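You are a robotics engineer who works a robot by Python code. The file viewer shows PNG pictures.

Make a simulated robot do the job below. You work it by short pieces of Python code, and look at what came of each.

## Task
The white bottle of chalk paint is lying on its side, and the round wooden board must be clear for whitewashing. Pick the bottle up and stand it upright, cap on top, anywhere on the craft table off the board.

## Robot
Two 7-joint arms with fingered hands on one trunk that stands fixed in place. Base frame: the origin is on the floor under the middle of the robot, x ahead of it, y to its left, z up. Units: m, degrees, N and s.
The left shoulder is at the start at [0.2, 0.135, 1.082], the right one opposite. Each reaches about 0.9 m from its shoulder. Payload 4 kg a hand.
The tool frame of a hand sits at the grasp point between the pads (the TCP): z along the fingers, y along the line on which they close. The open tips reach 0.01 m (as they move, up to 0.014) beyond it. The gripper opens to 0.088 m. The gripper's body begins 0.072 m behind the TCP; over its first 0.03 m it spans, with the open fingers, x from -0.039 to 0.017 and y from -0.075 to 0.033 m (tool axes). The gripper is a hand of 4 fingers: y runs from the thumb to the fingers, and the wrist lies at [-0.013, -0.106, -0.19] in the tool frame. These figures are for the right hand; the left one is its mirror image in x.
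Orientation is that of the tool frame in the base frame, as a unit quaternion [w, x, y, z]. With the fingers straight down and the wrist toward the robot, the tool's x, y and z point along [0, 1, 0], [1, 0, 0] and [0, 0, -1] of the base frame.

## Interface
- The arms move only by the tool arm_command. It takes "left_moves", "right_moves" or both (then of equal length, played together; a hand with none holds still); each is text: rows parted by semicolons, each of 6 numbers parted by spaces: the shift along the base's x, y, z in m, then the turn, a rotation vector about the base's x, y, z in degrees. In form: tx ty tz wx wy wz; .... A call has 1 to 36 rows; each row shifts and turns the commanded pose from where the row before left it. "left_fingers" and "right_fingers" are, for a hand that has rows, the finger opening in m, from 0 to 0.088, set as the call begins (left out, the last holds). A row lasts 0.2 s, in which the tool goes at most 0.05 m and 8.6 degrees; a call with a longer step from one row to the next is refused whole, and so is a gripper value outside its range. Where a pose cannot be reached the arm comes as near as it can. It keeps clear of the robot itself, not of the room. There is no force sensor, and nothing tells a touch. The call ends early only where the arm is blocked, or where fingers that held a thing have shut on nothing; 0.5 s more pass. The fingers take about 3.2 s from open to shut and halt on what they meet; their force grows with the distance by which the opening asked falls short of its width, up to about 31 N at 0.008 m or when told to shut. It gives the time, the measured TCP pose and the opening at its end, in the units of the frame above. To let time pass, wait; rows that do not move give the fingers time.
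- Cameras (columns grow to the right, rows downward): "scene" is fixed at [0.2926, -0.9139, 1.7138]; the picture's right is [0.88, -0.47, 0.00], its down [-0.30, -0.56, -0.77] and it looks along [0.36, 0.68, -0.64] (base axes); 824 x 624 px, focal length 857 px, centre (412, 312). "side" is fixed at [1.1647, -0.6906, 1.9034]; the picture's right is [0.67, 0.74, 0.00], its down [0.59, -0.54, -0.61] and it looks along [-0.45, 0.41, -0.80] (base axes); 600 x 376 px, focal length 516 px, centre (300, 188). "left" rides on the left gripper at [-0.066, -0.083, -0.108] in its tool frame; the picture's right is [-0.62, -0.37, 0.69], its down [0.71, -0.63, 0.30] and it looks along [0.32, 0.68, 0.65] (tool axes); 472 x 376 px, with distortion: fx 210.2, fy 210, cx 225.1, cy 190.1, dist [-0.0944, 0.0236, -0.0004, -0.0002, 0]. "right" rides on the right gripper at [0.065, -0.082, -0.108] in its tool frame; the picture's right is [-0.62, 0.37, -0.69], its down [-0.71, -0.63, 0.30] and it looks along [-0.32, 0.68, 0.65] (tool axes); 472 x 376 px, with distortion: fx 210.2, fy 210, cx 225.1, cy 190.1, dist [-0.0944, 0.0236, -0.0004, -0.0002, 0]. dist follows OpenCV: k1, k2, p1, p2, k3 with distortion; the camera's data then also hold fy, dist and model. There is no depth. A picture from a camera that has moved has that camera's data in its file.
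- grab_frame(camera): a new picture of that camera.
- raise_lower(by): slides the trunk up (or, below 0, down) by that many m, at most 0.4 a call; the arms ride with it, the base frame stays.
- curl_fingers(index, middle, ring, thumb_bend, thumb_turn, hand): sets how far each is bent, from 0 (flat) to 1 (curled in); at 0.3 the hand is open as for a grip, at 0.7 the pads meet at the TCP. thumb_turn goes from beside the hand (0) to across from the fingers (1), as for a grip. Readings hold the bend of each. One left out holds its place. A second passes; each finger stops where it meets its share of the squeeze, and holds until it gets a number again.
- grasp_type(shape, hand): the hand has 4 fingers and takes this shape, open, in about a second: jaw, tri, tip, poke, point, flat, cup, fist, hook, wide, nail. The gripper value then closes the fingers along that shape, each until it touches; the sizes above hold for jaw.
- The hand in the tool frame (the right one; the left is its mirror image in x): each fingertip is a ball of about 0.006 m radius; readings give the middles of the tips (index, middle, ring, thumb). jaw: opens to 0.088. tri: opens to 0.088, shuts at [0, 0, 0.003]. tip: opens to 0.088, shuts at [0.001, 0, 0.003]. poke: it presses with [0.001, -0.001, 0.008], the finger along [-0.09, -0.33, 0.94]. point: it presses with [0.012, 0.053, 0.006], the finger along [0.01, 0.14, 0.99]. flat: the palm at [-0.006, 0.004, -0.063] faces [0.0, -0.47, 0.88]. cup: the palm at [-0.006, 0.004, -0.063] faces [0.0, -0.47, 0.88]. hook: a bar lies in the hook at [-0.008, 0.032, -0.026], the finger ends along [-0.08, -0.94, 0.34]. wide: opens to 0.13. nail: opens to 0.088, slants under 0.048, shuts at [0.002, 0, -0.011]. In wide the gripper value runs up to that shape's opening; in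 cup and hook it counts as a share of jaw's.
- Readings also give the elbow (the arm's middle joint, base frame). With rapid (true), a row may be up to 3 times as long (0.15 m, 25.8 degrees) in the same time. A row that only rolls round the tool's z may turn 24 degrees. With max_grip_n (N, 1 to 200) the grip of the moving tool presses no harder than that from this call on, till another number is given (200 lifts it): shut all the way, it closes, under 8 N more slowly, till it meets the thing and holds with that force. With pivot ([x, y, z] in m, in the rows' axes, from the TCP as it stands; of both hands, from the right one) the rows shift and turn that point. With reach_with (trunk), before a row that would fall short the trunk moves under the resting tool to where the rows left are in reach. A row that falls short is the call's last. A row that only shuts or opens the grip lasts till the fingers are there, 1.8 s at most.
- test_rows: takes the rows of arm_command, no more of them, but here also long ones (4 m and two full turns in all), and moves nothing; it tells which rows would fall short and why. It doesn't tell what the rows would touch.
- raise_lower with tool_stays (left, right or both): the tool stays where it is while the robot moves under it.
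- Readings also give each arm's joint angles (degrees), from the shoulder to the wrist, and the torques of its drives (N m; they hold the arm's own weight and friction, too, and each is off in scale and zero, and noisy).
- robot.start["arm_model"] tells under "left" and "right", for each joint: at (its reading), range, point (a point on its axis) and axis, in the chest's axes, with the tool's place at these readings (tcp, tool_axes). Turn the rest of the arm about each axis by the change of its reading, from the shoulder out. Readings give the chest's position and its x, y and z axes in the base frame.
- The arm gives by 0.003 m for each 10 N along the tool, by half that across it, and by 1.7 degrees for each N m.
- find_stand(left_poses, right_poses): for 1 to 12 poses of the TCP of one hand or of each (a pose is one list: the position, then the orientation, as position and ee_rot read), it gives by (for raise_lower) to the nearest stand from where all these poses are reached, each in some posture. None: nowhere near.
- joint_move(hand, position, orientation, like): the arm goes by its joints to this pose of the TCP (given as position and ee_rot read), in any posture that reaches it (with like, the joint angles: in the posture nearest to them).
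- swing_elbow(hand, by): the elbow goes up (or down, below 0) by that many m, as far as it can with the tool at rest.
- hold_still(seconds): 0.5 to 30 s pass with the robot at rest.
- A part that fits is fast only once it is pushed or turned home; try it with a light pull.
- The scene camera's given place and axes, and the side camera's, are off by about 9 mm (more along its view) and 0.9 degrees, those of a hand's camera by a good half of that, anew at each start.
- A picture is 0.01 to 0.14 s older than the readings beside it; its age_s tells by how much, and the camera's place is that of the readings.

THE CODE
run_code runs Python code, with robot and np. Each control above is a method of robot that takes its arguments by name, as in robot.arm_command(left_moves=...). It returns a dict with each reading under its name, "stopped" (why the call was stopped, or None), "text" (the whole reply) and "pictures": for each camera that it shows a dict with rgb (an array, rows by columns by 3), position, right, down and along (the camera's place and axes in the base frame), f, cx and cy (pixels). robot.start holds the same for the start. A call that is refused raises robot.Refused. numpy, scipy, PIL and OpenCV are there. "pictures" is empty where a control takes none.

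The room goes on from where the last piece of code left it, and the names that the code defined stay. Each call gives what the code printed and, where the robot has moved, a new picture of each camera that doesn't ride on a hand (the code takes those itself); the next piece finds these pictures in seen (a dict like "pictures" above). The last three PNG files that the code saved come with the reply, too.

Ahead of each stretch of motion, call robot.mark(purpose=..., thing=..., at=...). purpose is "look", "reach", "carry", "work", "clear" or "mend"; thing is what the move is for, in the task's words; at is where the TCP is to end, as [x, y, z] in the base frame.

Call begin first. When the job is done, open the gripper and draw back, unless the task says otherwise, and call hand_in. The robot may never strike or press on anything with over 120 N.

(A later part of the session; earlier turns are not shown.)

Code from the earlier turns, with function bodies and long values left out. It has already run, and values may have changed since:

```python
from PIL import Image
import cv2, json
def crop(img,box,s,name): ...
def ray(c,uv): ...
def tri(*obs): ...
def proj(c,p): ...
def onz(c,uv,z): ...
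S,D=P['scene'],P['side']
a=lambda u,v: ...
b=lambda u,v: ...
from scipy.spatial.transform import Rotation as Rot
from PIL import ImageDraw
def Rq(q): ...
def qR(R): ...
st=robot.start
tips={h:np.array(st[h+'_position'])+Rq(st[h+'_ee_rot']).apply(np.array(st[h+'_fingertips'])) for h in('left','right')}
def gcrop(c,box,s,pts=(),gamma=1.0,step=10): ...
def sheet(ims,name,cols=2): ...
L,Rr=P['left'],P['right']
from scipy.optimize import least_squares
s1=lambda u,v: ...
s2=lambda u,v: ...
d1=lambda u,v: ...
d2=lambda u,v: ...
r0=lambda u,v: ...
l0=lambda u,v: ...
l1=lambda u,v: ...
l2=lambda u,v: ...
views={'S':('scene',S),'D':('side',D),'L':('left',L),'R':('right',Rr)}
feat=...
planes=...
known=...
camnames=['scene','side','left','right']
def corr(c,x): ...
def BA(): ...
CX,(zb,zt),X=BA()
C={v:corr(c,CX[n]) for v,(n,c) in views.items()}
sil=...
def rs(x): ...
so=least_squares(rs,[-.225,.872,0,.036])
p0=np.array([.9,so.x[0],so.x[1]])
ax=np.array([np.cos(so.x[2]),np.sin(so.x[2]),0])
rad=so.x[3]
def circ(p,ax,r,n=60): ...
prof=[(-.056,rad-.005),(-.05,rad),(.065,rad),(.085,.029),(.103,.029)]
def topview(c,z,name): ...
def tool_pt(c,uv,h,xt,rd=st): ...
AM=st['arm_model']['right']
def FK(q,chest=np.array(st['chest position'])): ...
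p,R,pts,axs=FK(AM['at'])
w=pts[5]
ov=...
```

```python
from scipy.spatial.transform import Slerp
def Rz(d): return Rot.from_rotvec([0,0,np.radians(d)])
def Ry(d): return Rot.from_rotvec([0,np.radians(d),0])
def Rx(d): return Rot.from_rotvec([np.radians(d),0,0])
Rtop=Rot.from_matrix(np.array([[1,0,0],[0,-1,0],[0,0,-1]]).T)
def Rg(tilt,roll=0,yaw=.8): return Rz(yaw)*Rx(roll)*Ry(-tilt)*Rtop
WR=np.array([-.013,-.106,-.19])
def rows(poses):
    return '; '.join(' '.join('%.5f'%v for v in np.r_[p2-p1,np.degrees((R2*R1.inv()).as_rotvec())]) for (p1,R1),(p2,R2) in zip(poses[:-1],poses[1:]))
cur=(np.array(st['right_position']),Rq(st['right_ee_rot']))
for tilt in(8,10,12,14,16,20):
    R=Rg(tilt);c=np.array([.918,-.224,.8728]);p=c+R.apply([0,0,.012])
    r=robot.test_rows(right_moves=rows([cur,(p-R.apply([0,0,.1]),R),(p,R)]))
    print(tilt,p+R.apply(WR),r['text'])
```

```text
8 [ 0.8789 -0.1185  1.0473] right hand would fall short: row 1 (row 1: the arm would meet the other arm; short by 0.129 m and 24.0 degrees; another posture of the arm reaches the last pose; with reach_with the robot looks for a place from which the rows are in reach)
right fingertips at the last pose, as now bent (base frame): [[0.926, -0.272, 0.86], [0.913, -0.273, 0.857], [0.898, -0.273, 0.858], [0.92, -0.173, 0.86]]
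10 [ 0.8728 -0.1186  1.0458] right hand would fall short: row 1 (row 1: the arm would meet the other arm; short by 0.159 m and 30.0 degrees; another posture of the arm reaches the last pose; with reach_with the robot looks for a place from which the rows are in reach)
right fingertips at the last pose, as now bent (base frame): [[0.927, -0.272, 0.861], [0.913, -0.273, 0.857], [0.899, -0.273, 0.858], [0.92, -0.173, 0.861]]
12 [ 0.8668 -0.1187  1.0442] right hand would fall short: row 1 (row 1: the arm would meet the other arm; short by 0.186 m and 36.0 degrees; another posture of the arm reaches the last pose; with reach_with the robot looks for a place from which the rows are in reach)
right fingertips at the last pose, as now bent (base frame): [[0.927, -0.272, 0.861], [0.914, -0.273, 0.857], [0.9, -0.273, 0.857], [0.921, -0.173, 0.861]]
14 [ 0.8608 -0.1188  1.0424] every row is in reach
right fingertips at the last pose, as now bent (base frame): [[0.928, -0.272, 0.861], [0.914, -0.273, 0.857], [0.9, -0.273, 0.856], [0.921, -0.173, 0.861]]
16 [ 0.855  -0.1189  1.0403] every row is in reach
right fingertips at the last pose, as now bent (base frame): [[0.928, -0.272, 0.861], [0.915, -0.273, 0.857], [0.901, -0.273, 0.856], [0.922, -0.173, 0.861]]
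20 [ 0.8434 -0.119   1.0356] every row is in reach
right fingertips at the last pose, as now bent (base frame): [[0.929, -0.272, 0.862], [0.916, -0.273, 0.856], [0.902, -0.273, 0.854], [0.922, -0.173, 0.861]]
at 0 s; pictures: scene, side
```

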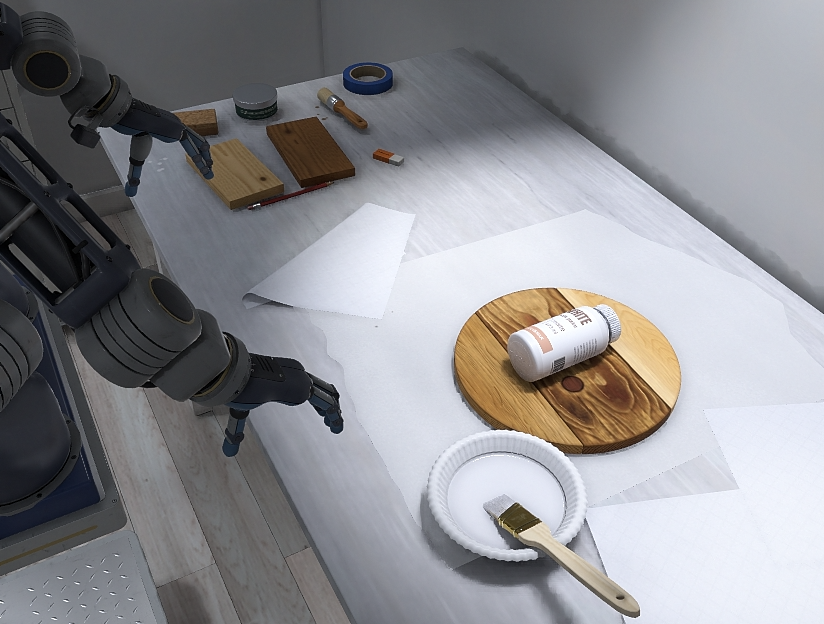

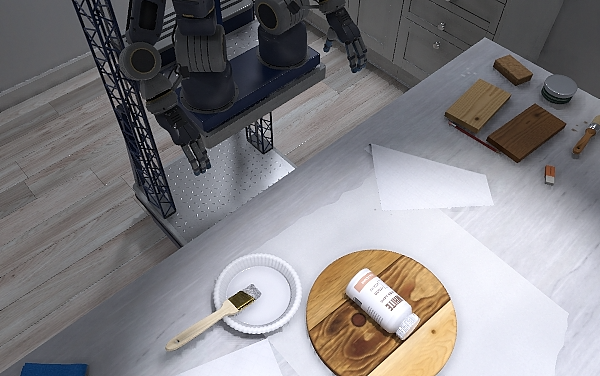

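```python
LIM=np.array(AM['range'],float)
PT=np.array(AM['point']);AX=np.array(AM['axis']);AX/=np.linalg.norm(AX,axis=1)[:,None];Q0=np.array(AM['at'])
T0=Rot.from_matrix(np.array(AM['tool_axes']).T).as_matrix();CH=np.array(st['chest position'])
def rod(a_,t):
    K=np.array([[0,-a_[2],a_[1]],[a_[2],0,-a_[0]],[-a_[1],a_[0],0]]);return np.eye(3)+np.sin(t)*K+(1-np.cos(t))*K@K
def fk(q,dz=0):
    R=np.eye(3);t=CH+[0,0,dz];pts=[];axs=[]
    for i in range(7):
        pts.append(R@PT[i]+t);axs.append(R@AX[i]);Ri=rod(AX[i],np.radians(q[i]-Q0[i]));t=t+R@(PT[i]-Ri@PT[i]);R=R@Ri
    return R@np.array(AM['tcp'])+t,R@T0,np.array(pts),np.array(axs)
def ik(q,p,R,dz=0,it=40,lam=.02):
    q=np.array(q,float);Rm=R.as_matrix()
    for _ in range(it):
        pp,RR,pts,axs=fk(q,dz);e=np.r_[p-pp,.3*Rot.from_matrix(Rm@RR.T).as_rotvec()]
        if np.linalg.norm(e)<1e-4:break
        J=np.r_[np.cross(axs,pp-pts).T,.3*axs.T]
        dq=J.T@np.linalg.solve(J@J.T+lam**2*np.eye(6),e);dq*=min(1,.3/abs(dq).max())
        q=np.clip(q+np.degrees(dq),LIM[:,0],LIM[:,1])
    return q,np.linalg.norm(e)
base=np.array([.851,-.2248,.8728])
def grasp(tilt,gx=.92,depth=.012,roll=0):
    R=Rg(tilt,roll);c=base+ax*(gx-base[0]);return c+R.apply([0,0,depth]),R
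def place(g,xy,yaw,dz=0,up=90):
    T=Rz(yaw)*Ry(-up)*Rz(-.8);return np.array([xy[0],xy[1],zt+dz])+T.apply(g[0]-base),T*g[1]
g=grasp(11)
rng=np.random.default_rng(0)
for xy in[(.57,-.05),(.57,-.2),(.555,-.3),(.57,-.55),(.57,-.62)]:
  for yaw in(0,20,37,55,70):
    p,R=place(g,xy,yaw);best=[]
    for k in range(25):
        q,e=ik(rng.uniform(LIM[:,0],LIM[:,1])*.7,p,R)
        if e<1e-3: best.append((min((q-LIM[:,0]).min(),(LIM[:,1]-q).min()),q))
    best.sort(key=lambda x:-x[0])
    fs=robot.find_stand(right_poses=[list(p)+qR(R)])
    print(xy,yaw,(p+R.apply(WR)).round(3),(round(best[0][0]),best[0][1].round(),fk(best[0][1])[2][3].round(2)) if best else None,fs['text'][:110])
```

```text
(0.57, -0.05) 0 [0.398 0.056 0.841] (16, array([-46.,  73.,  -2., 128.,  86., -99., 118.]), array([0.45, 0.12, 1.15])) by: 0.1
(0.57, -0.05) 20 [ 0.372 -0.009  0.841] (10, array([-85.,  93., -34., 137.,  79., -63., 144.]), array([0.25, 0.22, 1.03])) by: 0.1
(0.57, -0.05) 37 [ 0.369 -0.069  0.841] (3, array([-91., 109., -39., 141.,  67., -67., 169.]), array([0.22, 0.2 , 0.94])) by: 0.0
(0.57, -0.05) 55 [ 0.384 -0.13   0.841] (7, array([  45.,   93.,   30.,  140.,  -59., -100.,   37.]), array([ 0.47, -0.37,  1.03])) by: 0.0
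(0.57, -0.05) 70 [ 0.411 -0.176  0.841] (10, array([  31.,   79.,   15.,  137.,  117.,  103., -122.]), array([ 0.51, -0.31,  1.11])) by: 0.0
(0.57, -0.2) 0 [ 0.398 -0.094  0.841] (9, array([-76., 105., -41., 138.,  79., -47., 153.]), array([0.31, 0.19, 0.96])) by: 0.0
(0.57, -0.2) 20 [ 0.372 -0.159  0.841] (5, array([ -38.,   93.,  -28.,  142.,   57., -107.,  157.]), array([0.5 , 0.07, 1.03])) by: 0.0
(0.57, -0.2) 37 [ 0.369 -0.219  0.841] (7, array([ 74.,  93.,  31., 140., -64., -89.,  38.]), array([ 0.32, -0.47,  1.03])) by: 0.0
(0.57, -0.2) 55 [ 0.384 -0.28   0.841] (13, array([ 80.,  88.,  32., 134., -79., -68.,  55.]), array([ 0.28, -0.49,  1.07])) by: 0.0
(0.57, -0.2) 70 [ 0.411 -0.326  0.841] (20, array([  61.,   75.,   17.,  127.,   94.,   83., -105.]), array([ 0.38, -0.44,  1.14])) by: 0.0
(0.555, -0.3) 0 [ 0.383 -0.194  0.841] (7, array([-28.,  92., -30., 140.,  60., -96., 155.]), array([0.53, 0.02, 1.04])) by: 0.0
(0.555, -0.3) 20 [ 0.357 -0.259  0.841] (8, array([ 94.,  98.,  37., 139., -63., -82.,  33.]), array([ 0.2 , -0.49,  1.  ])) by: 0.0
(0.555, -0.3) 37 [ 0.354 -0.319  0.841] (3, array([  54.,   75.,    3.,  133.,  -59., -112.,   71.]), array([ 0.41, -0.42,  1.14])) by: 0.0
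(0.555, -0.3) 55 [ 0.369 -0.38   0.841] (22, array([ 69.,  73.,  13., 125., -82., -89.,  78.]), array([ 0.34, -0.46,  1.15])) by: 0.0
(0.555, -0.3) 70 [ 0.396 -0.426  0.841] (31, array([ 76.,  75.,  21., 116.,  79.,  77., -88.]), array([ 0.3 , -0.48,  1.14])) by: 0.0
(0.57, -0.55) 0 [ 0.398 -0.444  0.841] (31, array([ 89.,  80.,  33., 113., -42., -84.,  65.]), array([ 0.23, -0.49,  1.11])) by: 0.0
(0.57, -0.55) 20 [ 0.372 -0.509  0.841] (33, array([ 91.,  79.,  30., 104., -65., -73.,  84.]), array([ 0.21, -0.49,  1.12])) by: 0.0
(0.57, -0.55) 37 [ 0.369 -0.569  0.841] (37, array([ 84.,  77.,  19.,  93., -81., -78., 104.]), array([ 0.25, -0.49,  1.13])) by: 0.0
(0.57, -0.55) 55 [ 0.384 -0.63   0.841] (20, array([103.,  98.,  58.,  76.,  38.,  57., -42.]), array([ 0.15, -0.49,  1.01])) by: -0.1
(0.57, -0.55) 70 [ 0.411 -0.676  0.841] (22, array([ 92.,  96.,  50.,  59.,  38.,  79., -34.]), array([ 0.22, -0.49,  1.02])) by: -0.2
(0.57, -0.62) 0 [ 0.398 -0.514  0.841] (26, array([ 69.,  73.,   8., 101., -30., -89.,  93.]), array([ 0.33, -0.47,  1.15])) by: 0.0
(0.57, -0.62) 20 [ 0.372 -0.579  0.841] (35, array([ 89.,  80.,  27.,  90., -69., -70.,  97.]), array([ 0.22, -0.49,  1.11])) by: 0.0
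(0.57, -0.62) 37 [ 0.369 -0.639  0.841] (36, array([ 85.,  82.,  22.,  76., -87., -75., 117.]), array([ 0.24, -0.49,  1.1 ])) by: -0.1
(0.57, -0.62) 55 [ 0.384 -0.7    0.841] (24, array([  89.,   94.,   41.,   53., -125.,  -76.,  142.]), array([ 0.23, -0.49,  1.03])) by: -0.2
(0.57, -0.62) 70 [ 0.411 -0.746  0.841] None by: -0.2
at 0 s; pictures: scene, side
```

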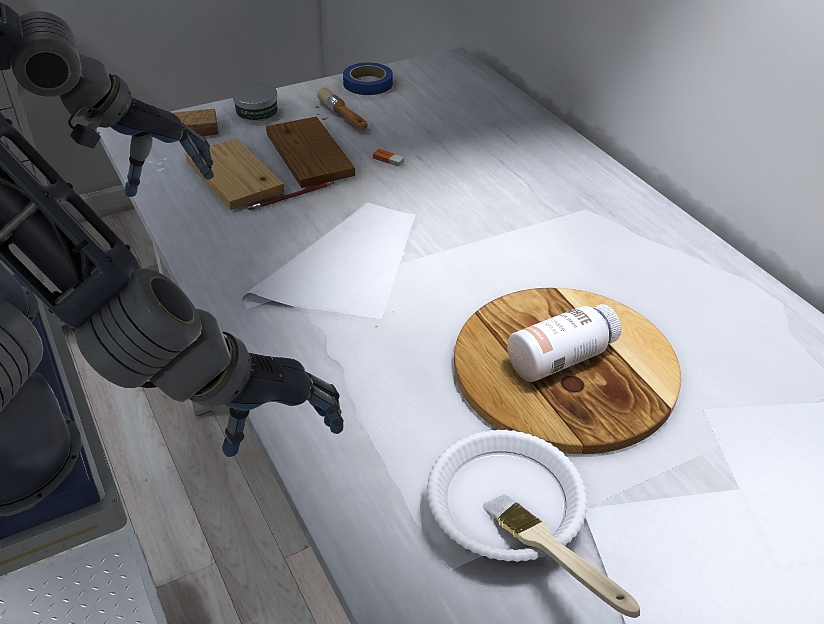

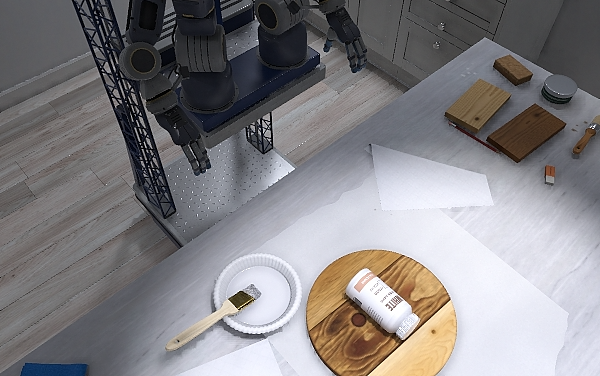

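```python
from scipy.interpolate import CubicSpline, PchipInterpolator
def lin(poses,dp=.03,da=5):
    out=[poses[0]]
    for (p1,R1),(p2,R2) in zip(poses[:-1],poses[1:]):
        rv=(R2*R1.inv()).as_rotvec();n=int(np.ceil(max(np.linalg.norm(p2-p1)/dp,np.degrees(np.linalg.norm(rv))/da,1e-6)))
        out+=[(p1+(p2-p1)*k/n,Rot.from_rotvec(rv*k/n)*R1) for k in range(1,n+1)]
    return out
def sim(poses,q,every=3,dz=0):
    for i,(p,R) in enumerate(poses):
        q,e=ik(q,p,R,dz)
        if i%every==0 or i==len(poses)-1 or e>1e-3: f=fk(q,dz);print(i,p.round(3),q.round(),'el',f[2][3].round(2),'wr',f[2][5].round(2),round(e,4))
    return q
up=lambda P_,d:(P_[0]+np.array(d),P_[1])
g=grasp(11)
pre=(g[0]+[-.03,0,.1],Rg(14))
q=sim(lin([cur,pre,g]),Q0)
print(robot.test_rows(right_moves=rows([cur,pre,g]))['text'])
for xy,yaw in[((.57,-.56),30),((.57,-.2),60)]:
    pl=place(g,xy,yaw)
    path=[g,up(g,[-.04,0,.1]),up(pl,[0,0,.17]),pl,up(pl,-pl[1].apply([0,0,.07])*[1,1,0])]
    print(xy);sim(lin(path),q)
    print(robot.test_rows(right_moves=rows([cur,pre]+path))['text'])
```

```text
0 [ 0.458 -0.352  1.061] [ 42.  -3. -14. 137.  54.  37. -97.] el [ 0.21 -0.15  1.44] wr [ 0.35 -0.36  1.25] 0.0
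3 [ 0.531 -0.33   1.044] [ 34.   1.  -6. 137.  67.  19. -85.] el [ 0.23 -0.16  1.44] wr [ 0.42 -0.32  1.23] 0.0
6 [ 0.603 -0.309  1.028] [ 25.   8.  -1. 132.  79.   1. -73.] el [ 0.28 -0.17  1.43] wr [ 0.49 -0.28  1.21] 0.0001
9 [ 0.675 -0.288  1.011] [ 17.  18.   2. 122.  97. -14. -70.] el [ 0.34 -0.18  1.41] wr [ 0.57 -0.23  1.19] 0.0001
12 [ 0.748 -0.266  0.994] [ 11.  29.   6. 107. 109. -29. -65.] el [ 0.4  -0.17  1.38] wr [ 0.65 -0.19  1.17] 0.0
15 [ 0.82  -0.245  0.978] [  7.  42.   7.  87. 120. -45. -62.] el [ 0.47 -0.16  1.33] wr [ 0.74 -0.15  1.16] 0.0
18 [ 0.892 -0.224  0.961] [  2.  58.   8.  56. 129. -63. -61.] el [ 0.53 -0.14  1.24] wr [ 0.83 -0.12  1.14] 0.0
21 [ 0.915 -0.224  0.886] [  1.  72.   8.  42. 129. -65. -64.] el [ 0.55 -0.14  1.16] wr [ 0.86 -0.12  1.07] 0.0
22 [ 0.922 -0.224  0.861] [  1.  78.   9.  34. 130. -67. -67.] el [ 0.56 -0.14  1.12] wr [ 0.87 -0.12  1.04] 0.0001
every row is in reach
right fingertips at the last pose, as now bent (base frame): [[0.929, -0.271, 0.861], [0.916, -0.273, 0.857], [0.901, -0.273, 0.857], [0.922, -0.173, 0.861]]
(0.57, -0.56)
0 [ 0.922 -0.224  0.861] [  1.  78.   9.  34. 130. -67. -67.] el [ 0.56 -0.14  1.12] wr [ 0.87 -0.12  1.04] 0.0001
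3 [ 0.892 -0.224  0.936] [  2.  62.   9.  53. 129. -65. -64.] el [ 0.54 -0.14  1.22] wr [ 0.84 -0.12  1.12] 0.0
6 [ 0.85  -0.259  0.971] [  7.  46.   6.  79. 124. -46. -52.] el [ 0.49 -0.16  1.3 ] wr [ 0.77 -0.16  1.15] 0.0001
9 [ 0.803 -0.311  0.987] [  5.  36. -10. 102. 100. -17. -22.] el [ 0.44 -0.16  1.35] wr [ 0.67 -0.23  1.14] 0.0001
12 [ 0.755 -0.363  1.003] [ 37.  31.  16. 116.  26. -23.  40.] el [ 0.38 -0.26  1.37] wr [ 0.59 -0.31  1.13] 0.0
15 [ 0.707 -0.415  1.018] [ 68.  36.  37. 123.  -9. -34.  60.] el [ 0.31 -0.35  1.35] wr [ 0.51 -0.38  1.1 ] 0.0
18 [ 0.66  -0.467  1.034] [ 89.  47.  47. 122. -38. -40.  72.] el [ 0.23 -0.41  1.31] wr [ 0.45 -0.45  1.07] 0.0
21 [ 0.612 -0.519  1.049] [103.  59.  53. 116. -65. -43.  88.] el [ 0.16 -0.45  1.25] wr [ 0.39 -0.51  1.04] 0.0
24 [ 0.58  -0.554  1.031] [106.  70.  52. 108. -82. -49.  99.] el [ 0.13 -0.47  1.19] wr [ 0.37 -0.55  0.98] 0.0
27 [ 0.58  -0.554  0.946] [103.  80.  47. 102. -86. -53.  96.] el [ 0.14 -0.49  1.12] wr [ 0.37 -0.55  0.9 ] 0.0
30 [ 0.56  -0.566  0.89 ] [103.  86.  42.  95. -93. -57.  99.] el [ 0.14 -0.49  1.08] wr [ 0.35 -0.57  0.84] 0.0
32 [ 0.521 -0.588  0.89 ] [106.  85.  40.  92. -97. -60. 105.] el [ 0.12 -0.49  1.09] wr [ 0.31 -0.59  0.84] 0.0
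every row is in reach
right fingertips at the last pose, as now bent (base frame): [[0.547, -0.629, 0.896], [0.55, -0.628, 0.882], [0.55, -0.628, 0.868], [0.497, -0.543, 0.89]]
(0.57, -0.2)
0 [ 0.922 -0.224  0.861] [  1.  78.   9.  34. 130. -67. -67.] el [ 0.56 -0.14  1.12] wr [ 0.87 -0.12  1.04] 0.0001
3 [ 0.892 -0.224  0.936] [  2.  62.   9.  53. 129. -65. -64.] el [ 0.54 -0.14  1.22] wr [ 0.84 -0.12  1.12] 0.0
6 [ 0.853 -0.221  0.97 ] [  5.  47.   8.  78. 126. -48. -54.] el [ 0.49 -0.15  1.3 ] wr [ 0.77 -0.13  1.15] 0.0
9 [ 0.809 -0.216  0.984] [  4.  34.   1. 101. 112. -23. -35.] el [ 0.43 -0.15  1.36] wr [ 0.68 -0.16  1.15] 0.0001
12 [ 0.766 -0.211  0.999] [ 19.  28.  13. 119.  43. -17.  31.] el [ 0.39 -0.19  1.38] wr [ 0.6  -0.19  1.14] 0.0001
15 [ 0.722 -0.206  1.013] [ 49.  29.  40. 132.   6. -31.  55.] el [ 0.35 -0.27  1.38] wr [ 0.53 -0.22  1.12] 0.0001
18 [ 0.678 -0.201  1.027] [ 67.  36.  51. 141. -18. -45.  65.] el [ 0.32 -0.34  1.36] wr [ 0.48 -0.25  1.09] 0.0
21 [ 0.634 -0.196  1.041] [ 78.  45.  54. 146. -39. -55.  68.] el [ 0.28 -0.4   1.32] wr [ 0.43 -0.28  1.06] 0.0
22 [ 0.62  -0.195  1.046] [ 81.  49.  54. 147. -46. -57.  68.] el [ 0.27 -0.41  1.3 ] wr [ 0.42 -0.28  1.05] 0.0014
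23 [ 0.605 -0.193  1.05 ] [ 84.  52.  53. 147. -53. -59.  69.] el [ 0.26 -0.43  1.28] wr [ 0.41 -0.29  1.04] 0.0075
24 [ 0.59  -0.191  1.055] [ 86.  56.  53. 147. -60. -60.  70.] el [ 0.25 -0.44  1.26] wr [ 0.4  -0.3   1.02] 0.0108
25 [ 0.576 -0.19   1.06 ] [ 88.  59.  52. 147. -67. -62.  71.] el [ 0.24 -0.45  1.25] wr [ 0.4  -0.3   1.01] 0.0116
27 [ 0.576 -0.19   1.003] [ 85.  69.  44. 144. -73. -63.  65.] el [ 0.26 -0.48  1.18] wr [ 0.39 -0.3   0.95] 0.0
30 [ 0.576 -0.19   0.918] [ 81.  82.  35. 136. -81. -64.  62.] el [ 0.28 -0.49  1.1 ] wr [ 0.39 -0.3   0.87] 0.0
33 [ 0.553 -0.229  0.89 ] [ 85.  83.  29. 130. -91. -66.  70.] el [ 0.25 -0.49  1.1 ] wr [ 0.37 -0.34  0.84] 0.0
34 [ 0.542 -0.249  0.89 ] [ 87.  81.  28. 129. -94. -67.  74.] el [ 0.24 -0.49  1.11] wr [ 0.36 -0.36  0.84] 0.0
right hand would fall short: row 4 (row 4: joint 4 at its end (1 is at the shoulder); short by 0.049 m and 15.0 degrees; another posture of the arm reaches the last pose; with reach_with the robot looks for a place from which the rows are in reach)
right fingertips at the last pose, as now bent (base frame): [[0.585, -0.272, 0.896], [0.588, -0.269, 0.882], [0.588, -0.269, 0.868], [0.499, -0.222, 0.89]]
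at 0 s; pictures: scene, side
```

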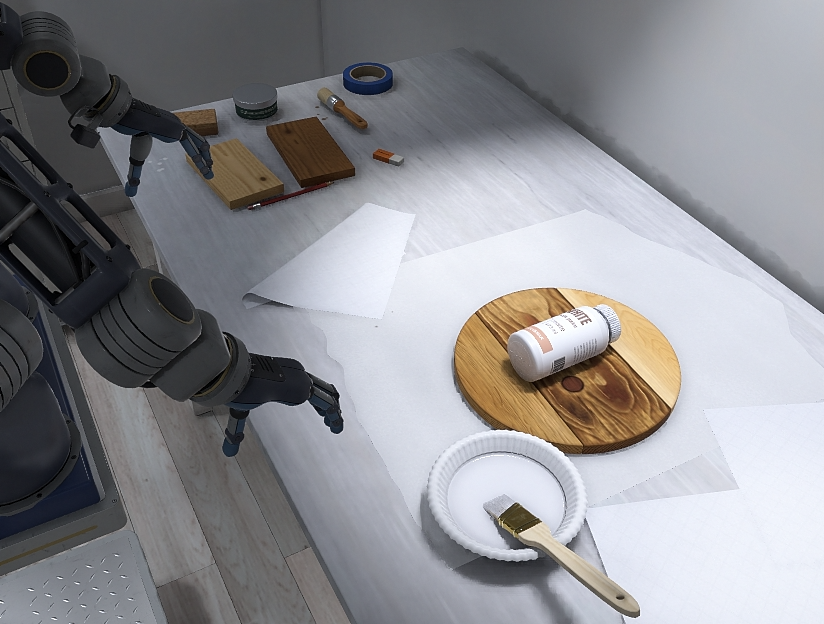

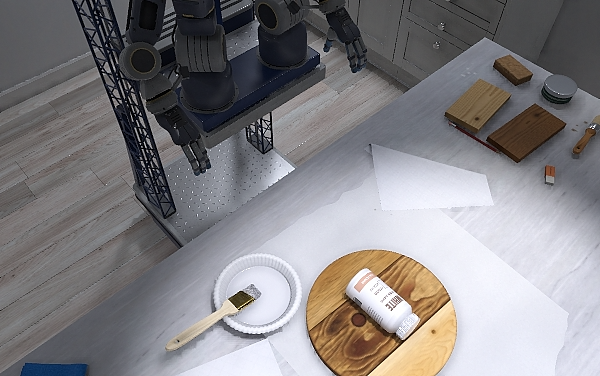

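```python
print('brush end',tri((C['S'],(633,612)),(C['D'],(168,348))),'hole',tri((C['S'],(621,596)),(C['D'],(178,341.5))))
print('dish',tri((C['S'],(507,494)),(C['D'],(257.5,293))))
g=grasp(12,.925,.005)
pre=(g[0]+[-.02,0,.085],Rg(12))
qpre,e=ik([2,60,5,53,130,-63,-62],*pre);qg,e2=ik(qpre,*g);print(qpre,e,qg,e2)
for s in np.linspace(0,1,11):
    f=fk(Q0+(qpre-Q0)*s);print(round(s,1),f[0].round(3),f[1][:,2].round(2),f[2][3].round(2),f[2][5].round(2))
def jpath(qa,qb,n,ease=True,dz=0):
    out=[]
    for t in np.linspace(0,1,n+1):
        s=t-.6*np.sin(2*np.pi*t)/(2*np.pi) if ease else t
        f=fk(qa+(qb-qa)*s,dz);out.append((f[0],Rot.from_matrix(f[1])))
    return out
jp=jpath(Q0,qpre,20);jp[0]=cur;jp[-1]=pre
r=robot.test_rows(right_moves=rows(jp+[g]));print(r)
print(rows(jp).replace('; ','\n'))
```

```text
brush end (array([ 0.7186, -0.6202,  0.9146]), [0.0016894031711431482, 0.0016894031711431796]) hole (array([ 0.7203, -0.5989,  0.9125]), [0.0009998563426942973, 0.0009998563426943496])
dish (array([ 0.7186, -0.3991,  0.8491]), [0.0013426511568389368, 0.0013426511568386105])
[  1.1982  63.6164   7.0419  46.3798 131.8872 -67.3384 -67.0263] 1.702476799095493e-05 [  0.4338  77.058    6.7092  33.347  131.4503 -66.5239 -67.2291] 5.4705381070810986e-05
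0.0 [ 0.46  -0.35   1.061] [ 0. -0. -1.] [ 0.21 -0.15  1.44] [ 0.35 -0.36  1.25]
0.1 [ 0.531 -0.4    1.076] [ 0.06 -0.1  -0.99] [ 0.24 -0.18  1.44] [ 0.41 -0.38  1.26]
0.2 [ 0.603 -0.435  1.091] [ 0.12 -0.18 -0.98] [ 0.28 -0.19  1.43] [ 0.48 -0.38  1.26]
0.3 [ 0.673 -0.454  1.102] [ 0.18 -0.23 -0.96] [ 0.32 -0.21  1.42] [ 0.54 -0.38  1.26]
0.4 [ 0.738 -0.457  1.108] [ 0.23 -0.26 -0.94] [ 0.36 -0.21  1.4 ] [ 0.6  -0.36  1.25]
0.5 [ 0.795 -0.446  1.104] [ 0.28 -0.27 -0.92] [ 0.4  -0.21  1.37] [ 0.66 -0.34  1.24]
0.6 [ 0.841 -0.423  1.091] [ 0.3  -0.25 -0.92] [ 0.43 -0.21  1.35] [ 0.72 -0.3   1.22]
0.7 [ 0.877 -0.387  1.068] [ 0.31 -0.22 -0.93] [ 0.47 -0.2   1.32] [ 0.76 -0.26  1.21]
0.8 [ 0.899 -0.342  1.035] [ 0.3  -0.16 -0.94] [ 0.5  -0.18  1.28] [ 0.8  -0.22  1.18]
0.9 [ 0.909 -0.287  0.996] [ 0.26 -0.09 -0.96] [ 0.52 -0.16  1.25] [ 0.83 -0.17  1.16]
1.0 [ 0.906 -0.224  0.953] [ 0.21  0.   -0.98] [ 0.54 -0.14  1.21] [ 0.85 -0.12  1.14]
{'stopped': None, 'text': 'every row is in reach\nright fingertips at the last pose, as now bent (base frame): [[0.933, -0.271, 0.868], [0.919, -0.272, 0.864], [0.905, -0.273, 0.864], [0.926, -0.172, 0.867]]', 'every row is in reach': '', 'right fingertips at the last pose, as now bent (base frame)': [[0.933, -0.271, 0.868], [0.919, -0.272, 0.864], [0.905, -0.273, 0.864], [0.926, -0.172, 0.867]], 'pictures': {}}
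0.01571 -0.00982 0.00331 -1.18060 -0.79965 -1.52874
0.01643 -0.01231 0.00352 -1.34548 -0.85847 -1.86662
0.02056 -0.01412 0.00443 -1.54159 -1.14060 -2.30738
0.02623 -0.01602 0.00561 -1.74782 -1.55554 -2.91597
0.03284 -0.01705 0.00684 -1.85275 -2.09311 -3.63595
0.03946 -0.01623 0.00767 -1.73973 -2.71145 -4.40182
0.04491 -0.01288 0.00752 -1.31761 -3.32437 -5.14540
0.04801 -0.00693 0.00578 -0.55795 -3.80382 -5.80108
0.04787 0.00097 0.00208 0.47677 -4.00859 -6.30889
0.04432 0.00964 -0.00336 1.63378 -3.83603 -6.61606
0.03794 0.01777 -0.00965 2.70933 -3.27328 -6.68021
0.02988 0.02423 -0.01546 3.51440 -2.41641 -6.47798
0.02146 0.02829 -0.01954 3.93539 -1.44079 -6.01705
0.01383 0.02969 -0.02121 3.96051 -0.53638 -5.34387
0.00773 0.02862 -0.02059 3.66501 0.15751 -4.53869
0.00342 0.02571 -0.01833 3.17166 0.58708 -3.69829
0.00077 0.02186 -0.01532 2.61072 0.77993 -2.91568
-0.00065 0.01800 -0.01239 2.09413 0.81513 -2.26596
-0.00134 0.01497 -0.01011 1.70515 0.78796 -1.80134
-0.00176 0.01339 -0.00888 1.49745 0.78636 -1.55220
at 0 s; pictures: scene, side
```

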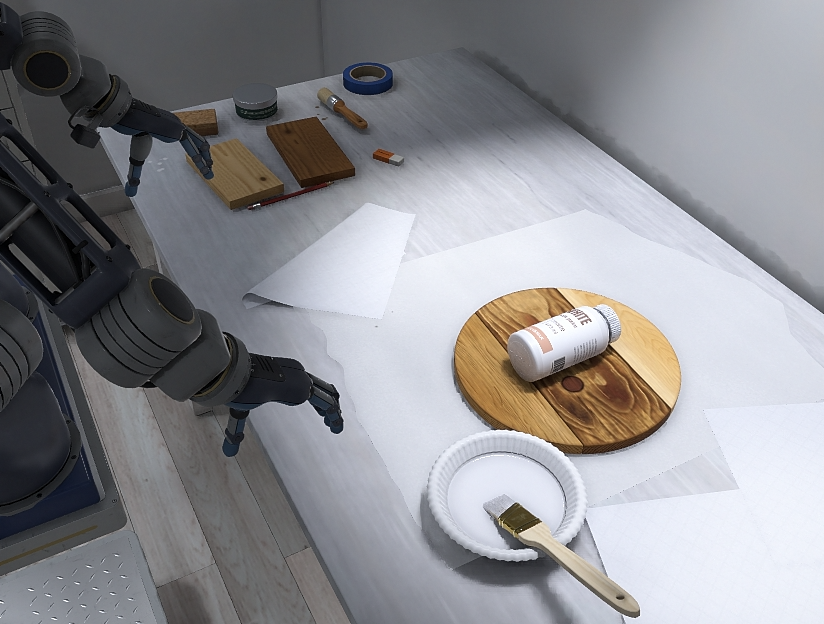

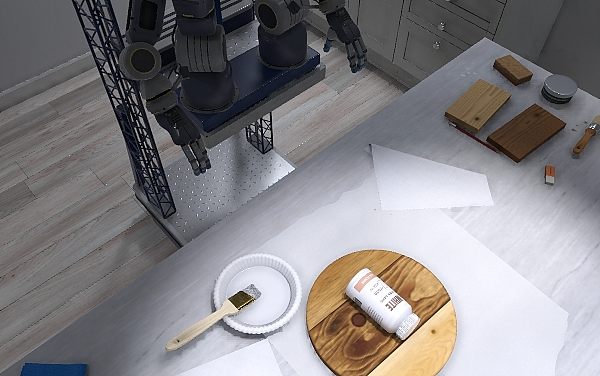

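```python
def ease(t,k=.7): return t-k*np.sin(2*np.pi*t)/(2*np.pi)
def hybrid(qa,qb,pos,ss,dz=0):
    out=[];qs=[];q=np.array(qa,float)
    for p,s in zip(pos,ss):
        qi=qa+(qb-qa)*s;q[[2,4,5,6]]=qi[[2,4,5,6]]
        for _ in range(30):
            pp,RR,pts,axs=fk(q,dz);J=np.cross(axs,pp-pts).T[:,[0,1,3]]
            q[[0,1,3]]+=np.degrees(np.linalg.solve(J.T@J+1e-4*np.eye(3),J.T@(p-pp)))
        out.append((np.array(p),Rot.from_matrix(fk(q,dz)[1])));qs.append(q.copy())
    return out,np.array(qs)
def steps(poses):
    return max(np.linalg.norm(b_[0]-a_[0]) for a_,b_ in zip(poses[:-1],poses[1:])),max(np.degrees((b_[1]*a_[1].inv()).magnitude()) for a_,b_ in zip(poses[:-1],poses[1:]))
def bez(pts,s):
    pts=[np.array(p,float) for p in pts]
    while len(pts)>1: pts=[p+(q_-p)*s for p,q_ in zip(pts[:-1],pts[1:])]
    return pts[0]
ss=ease(np.linspace(0,1,20))
pos=[bez([cur[0],(cur[0]+pre[0])/2+[.06,.0,.045],pre[0]],s) for s in ss]
hp,qs=hybrid(Q0,qpre,pos,ss);hp[0]=cur;hp[-1]=pre
print(qs.round(),steps(hp));print([h[1].apply([0,0,1]).round(2) for h in hp[::3]])
pl=place(g,(.575,-.56),30)
print(robot.test_rows(right_moves=rows(hp+[g,up(g,[-.04,0,.1]),up(pl,[0,0,.17]),pl]))['text'])
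```

```text
[[ 42.  -3. -14. 137.  54.  37. -97.]
 [ 40.  -3. -14. 136.  55.  35. -97.]
 [ 38.  -3. -13. 136.  57.  33. -96.]
 [ 36.  -2. -13. 136.  59.  30. -95.]
 [ 33.  -1. -12. 135.  62.  26. -94.]
 [ 29.   1. -11. 134.  66.  21. -93.]
 [ 24.   4. -10. 132.  71.  15. -91.]
 [ 20.   7.  -8. 129.  76.   7. -89.]
 [ 15.  12.  -6. 125.  83.  -2. -86.]
 [ 11.  17.  -5. 119.  89. -11. -84.]
 [  7.  23.  -3. 112.  96. -20. -81.]
 [  5.  30.  -1. 104. 103. -29. -78.]
 [  3.  36.   1.  95. 110. -38. -76.]
 [  2.  42.   3.  85. 115. -45. -73.]
 [  2.  48.   4.  76. 120. -51. -72.]
 [  2.  53.   5.  67. 124. -57. -70.]
 [  1.  56.   6.  60. 127. -61. -69.]
 [  1.  59.   6.  54. 129. -64. -68.]
 [  1.  62.   7.  50. 131. -66. -68.]
 [  1.  64.   7.  46. 132. -67. -67.]] (np.float64(0.04318760220294946), np.float64(9.190124632240423))
[array([-0., -0., -1.]), array([ 0.02, -0.03, -1.  ]), array([ 0.06, -0.07, -1.  ]), array([ 0.08, -0.14, -0.99]), array([ 0.1 , -0.15, -0.98]), array([ 0.15, -0.08, -0.99]), array([ 0.2 , -0.01, -0.98])]
every row is in reach
right fingertips at the last pose, as now bent (base frame): [[0.605, -0.598, 0.899], [0.609, -0.597, 0.886], [0.609, -0.597, 0.871], [0.556, -0.512, 0.894]]
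at 0 s; pictures: scene, side
```

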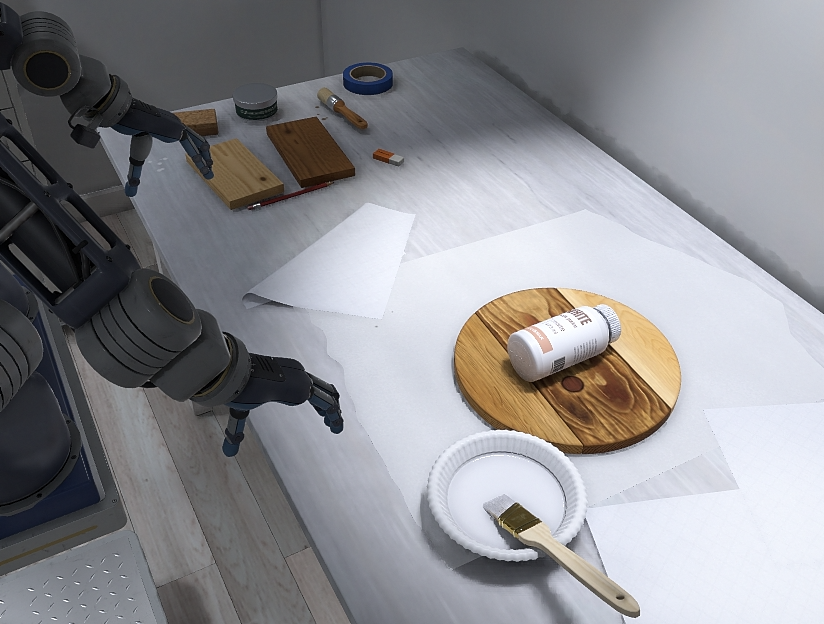

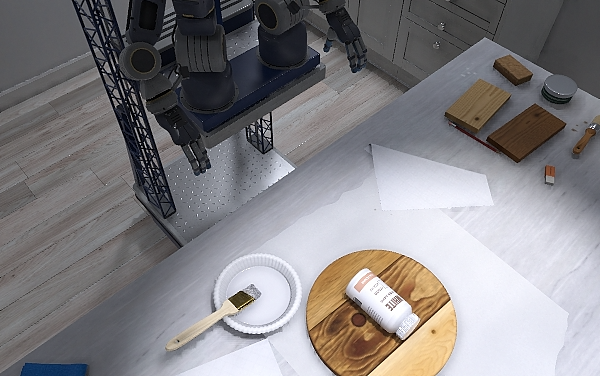

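```python
ss=ease(np.linspace(0,1,22),.6)
pos=[bez([cur[0],(cur[0]+pre[0])/2+[.06,.0,.045],pre[0]],s) for s in ss]
hp,qs=hybrid(Q0,qpre,pos,ss);hp[0]=cur;hp[-1]=pre
print(steps(hp));t=robot.test_rows(right_moves=rows(hp+[g]))['text'];print(t)
assert t.startswith('every') and steps(hp)[1]<8.5
robot.mark(purpose='reach',thing='white bottle of chalk paint',at=[float(v) for v in g[0]])
r=robot.grasp_type(shape='wide',hand='right');print(r['right_fingertips'],r['right_opening'],r['right_bend'])
r1=robot.arm_command(right_moves=rows(hp),right_fingers=.112);print(r1['text']);print(pre[0],qR(pre[1]))
cmd=pre
def grab(n):
    return robot.grab_frame(camera=n)['pictures'][n]
F1={n:grab(n) for n in('right','scene','side','left')}
prof=[(0,rad-.006),(.008,rad),(.122,rad),(.138,.029),(.156,.029)]
def model(b_,a_): return sum([circ(b_+s*a_,a_,r_) for s,r_ in prof],[])
def wt(rd): return np.array(rd['right_position'])+Rq(rd['right_ee_rot']).apply(np.array(rd['right_fingertips']))
K={n:corr(c,CX[n]) for n,c in F1.items()}
pts=model(base,ax)+list(wt(r1))
gcrop(K['right'],(0,0,472,376),3,[proj(K['right'],p) for p in pts],step=20).save('a.png')
sheet([gcrop(K['scene'],(470,200,660,400),5,[proj(K['scene'],p) for p in pts]),gcrop(K['side'],(310,210,460,360),6,[proj(K['side'],p) for p in pts])],'b.png')
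```

```text
(np.float64(0.03681943205722843), np.float64(7.797673388112282))
every row is in reach
right fingertips at the last pose, as now bent (base frame): [[0.933, -0.271, 0.868], [0.919, -0.272, 0.864], [0.905, -0.273, 0.864], [0.926, -0.172, 0.867]]
[[0.0055, 0.0664, -0.0086], [-0.0081, 0.0698, -0.01], [-0.0231, 0.0678, -0.0119], [-0.0004, -0.0697, -0.0117]] 0.1251 [0.16, 0.16, 0.15, 0.0, 1.0]
time_s: 6.2
left_position: [0.4826, 0.0787, 1.1011]
left_ee_rot: [0.0, 0.707, 0.707, 0.0]
left_opening: 0.0876
left_shape: jaw
left_bend: [0.3, 0.3, 0.3, 0.3, 0.97]
left_fingertips: [[-0.005, 0.049, 0.0013], [0.0087, 0.0501, 0.0026], [0.0236, 0.0496, 0.0007], [0.0004, -0.0502, 0.0011]]
left_joint angles: [5.0, -24.7, 13.5, 145.2, 0.4, 22.2, 8.8]
left_joint torques: [0.12, -0.16, -0.1, -5.84, 0.04, -0.55, -0.06]
left_elbow: [0.084, 0.1166, 1.4257]
right_position: [0.9089, -0.2245, 0.9551]
right_ee_rot: [-0.001, 0.995, 0.01, 0.104]
right_opening: 0.1117
right_shape: wide
right_bend: [0.22, 0.22, 0.2, 0.0, 1.0]
right_fingertips: [[0.0053, 0.0614, -0.0045], [-0.0089, 0.0623, -0.0037], [-0.023, 0.0625, -0.0068], [0.0001, -0.0621, -0.0071]]
right_joint angles: [1.8, 63.7, 8.8, 45.8, 130.4, -68.1, -67.2]
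right_joint torques: [0.85, -22.32, 0.43, -5.43, -0.57, 0.1, 0.05]
right_elbow: [0.5402, -0.1411, 1.209]
right joints allow a turn about the tool's z of: [10.0, -90.0]
trunk travel left (down, up): [-0.537, 0.233]
chest position: [0.2022, 0.0003, 1.0806]
chest axes: [[1.0, 0.0, -0.0014], [0.0, 1.0, 0.0], [0.0014, 0.0, 1.0]]
[ 0.906  -0.2237  0.9529] [np.float64(-0.0007297404106174017), np.float64(0.9944976595712138), np.float64(0.006943016223588), np.float64(0.10452591598273747)]
at 6 s; pictures: scene, side, a.png, b.png
```

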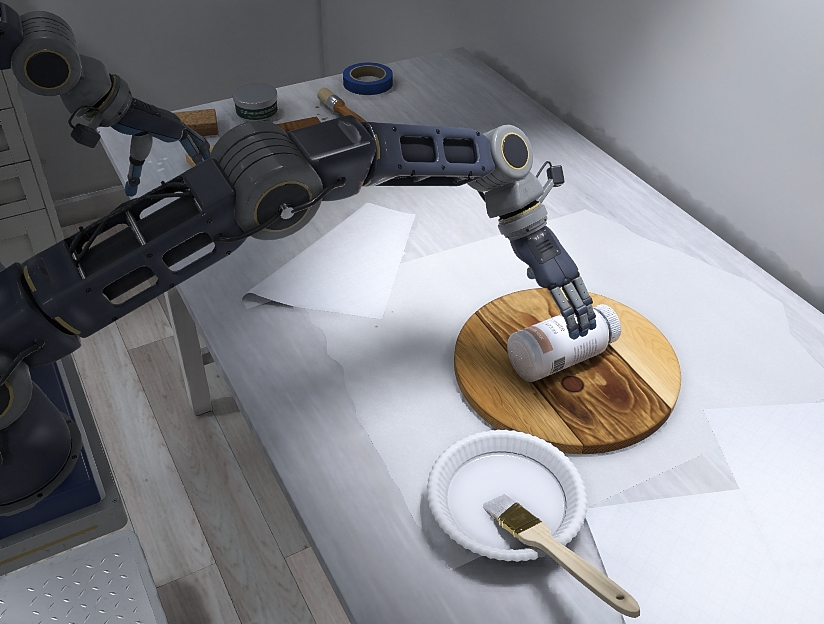

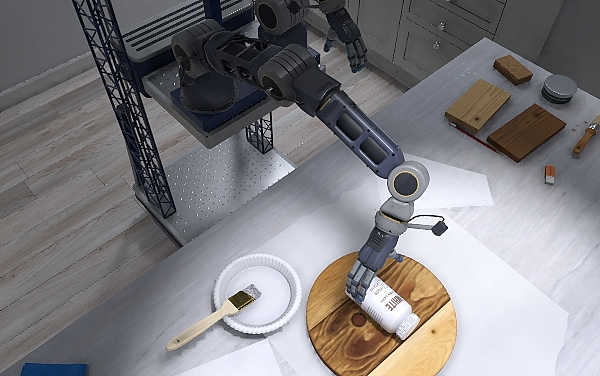

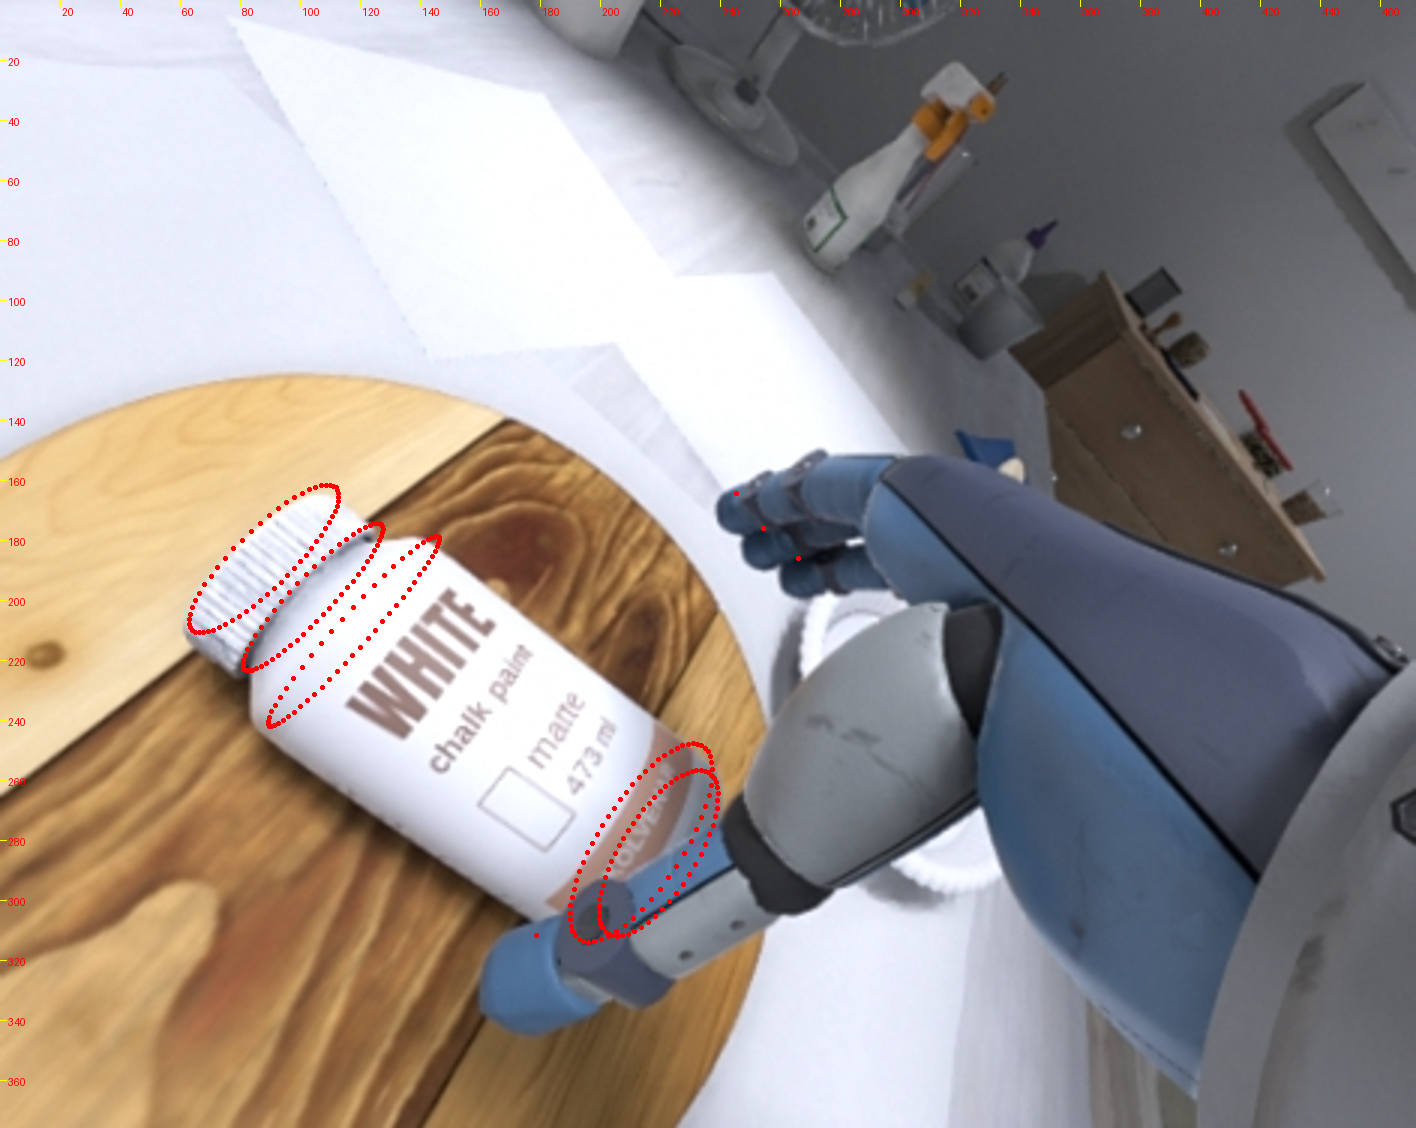

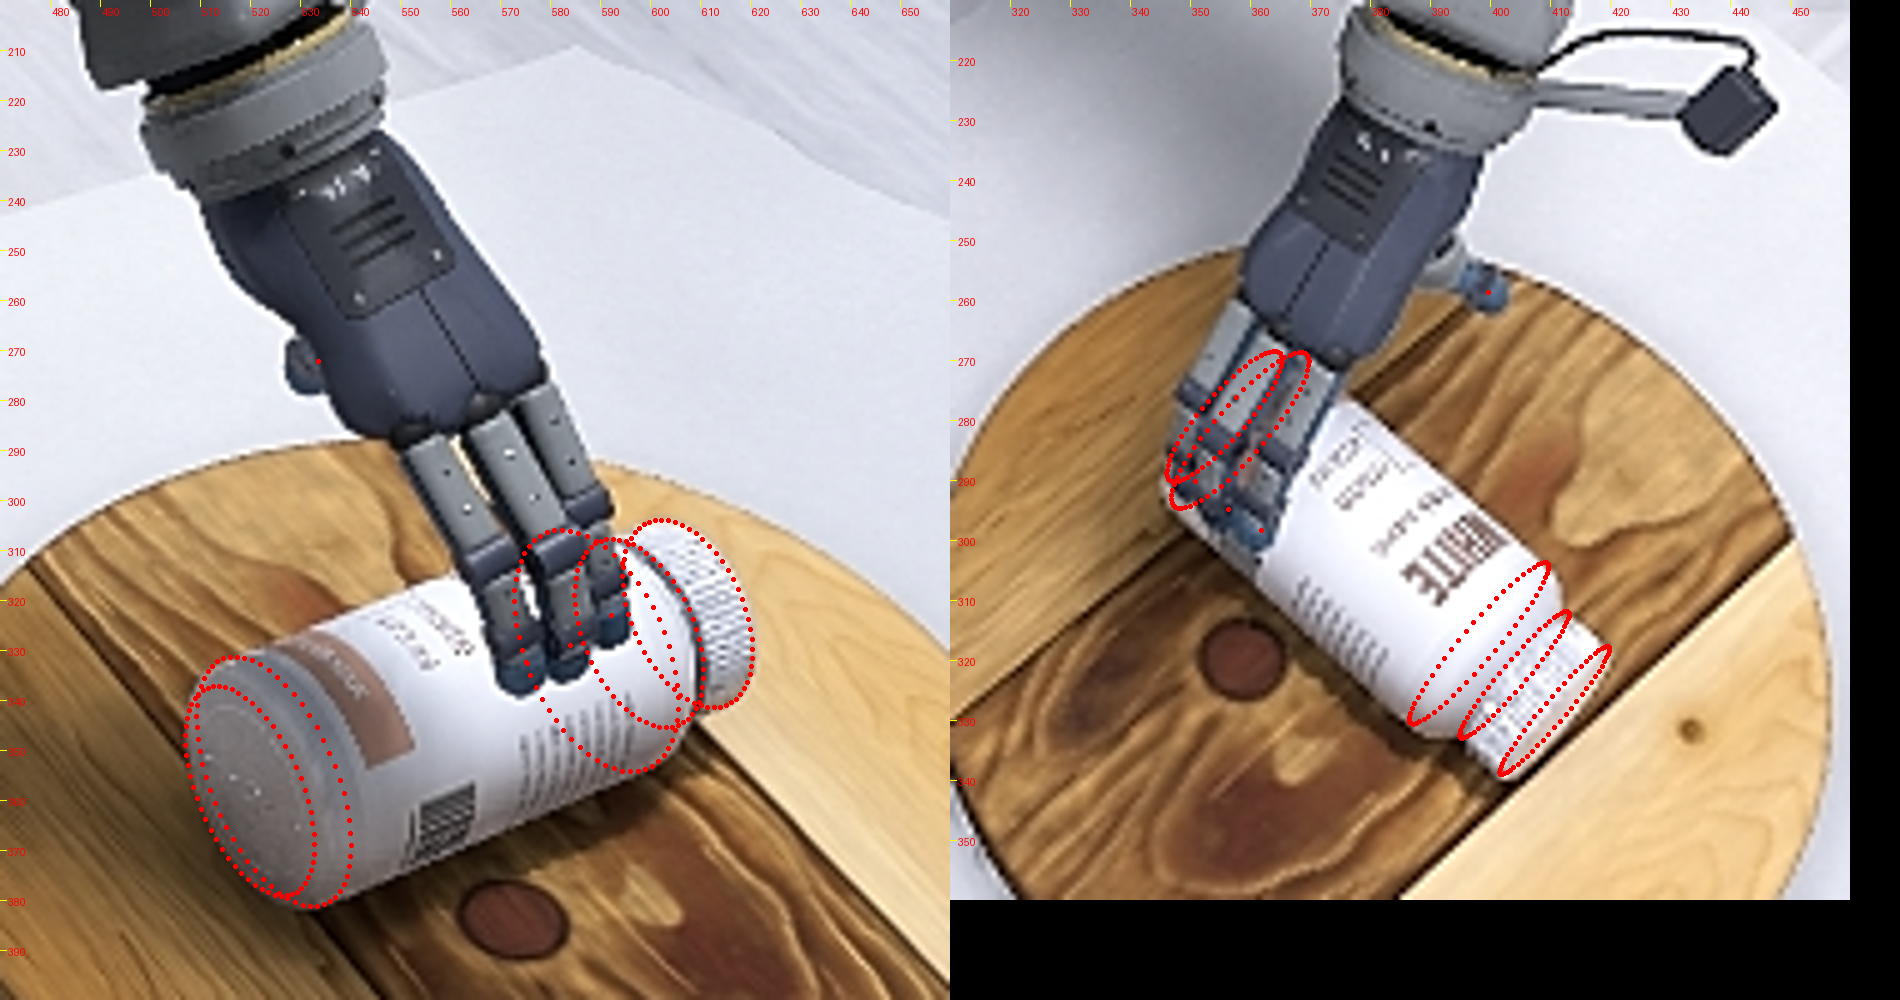

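```python
rg=robot.grab_frame(camera='right');print(rg['text'])
c=rg['pictures']['right']
def toolpose(c):
    M0=np.array([Rr['right'],Rr['down'],Rr['along']]).T;M1=np.array([c['right'],c['down'],c['along']]).T
    dR=Rot.from_matrix(M1)*Rot.from_matrix(M0).inv()
    return c['position']+dR.apply(cur[0]-Rr['position']),dR*cur[1]
tp=toolpose(c);print(tp[0],np.array(qR(tp[1])),toolpose(F1['right'])[0], r1['pictures'].keys())
if 'right' in r1['pictures']: print(toolpose(r1['pictures']['right'])[0])
```

```text
taken
[ 0.9064 -0.2191  0.9552] [ 0.0019 -0.9948 -0.0073 -0.1016] [ 0.9064 -0.2191  0.9552] dict_keys([])
at 6 s; pictures: none, as the robot has not moved
```

```python
R1=Rq(r1['right_ee_rot']);print(R1.inv().apply(c['position']-r1['right_position']),cur[1].inv().apply(Rr['position']-cur[0]))
print([R1.inv().apply(c[k]) for k in('right','down','along')],[cur[1].inv().apply(Rr[k]) for k in('right','down','along')])
print(fk(np.array(r1['right_joint angles']))[0], F1['left']['position'],L['position'])
c2=corr(c,CX['right'])
sheet([gcrop(c2,(0,110,270,340),5,[proj(c2,X[k]) for k in planes['board']])],'a.png',1)
```

```text
[ 0.0651 -0.0844 -0.1077] [ 0.0664 -0.0794 -0.1073]
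[array([-0.6191,  0.3686, -0.6935]), array([-0.714 , -0.6319,  0.3015]), array([-0.3271,  0.6819,  0.6543])] [array([-0.6202,  0.3712, -0.691 ]), array([-0.7161, -0.6276,  0.3057]), array([-0.3202,  0.6843,  0.655 ])]
[ 0.9072 -0.2235  0.9561] [0.3999 0.0135 1.2079] [0.3996 0.013  1.2075]
at 6 s; pictures: a.png
```

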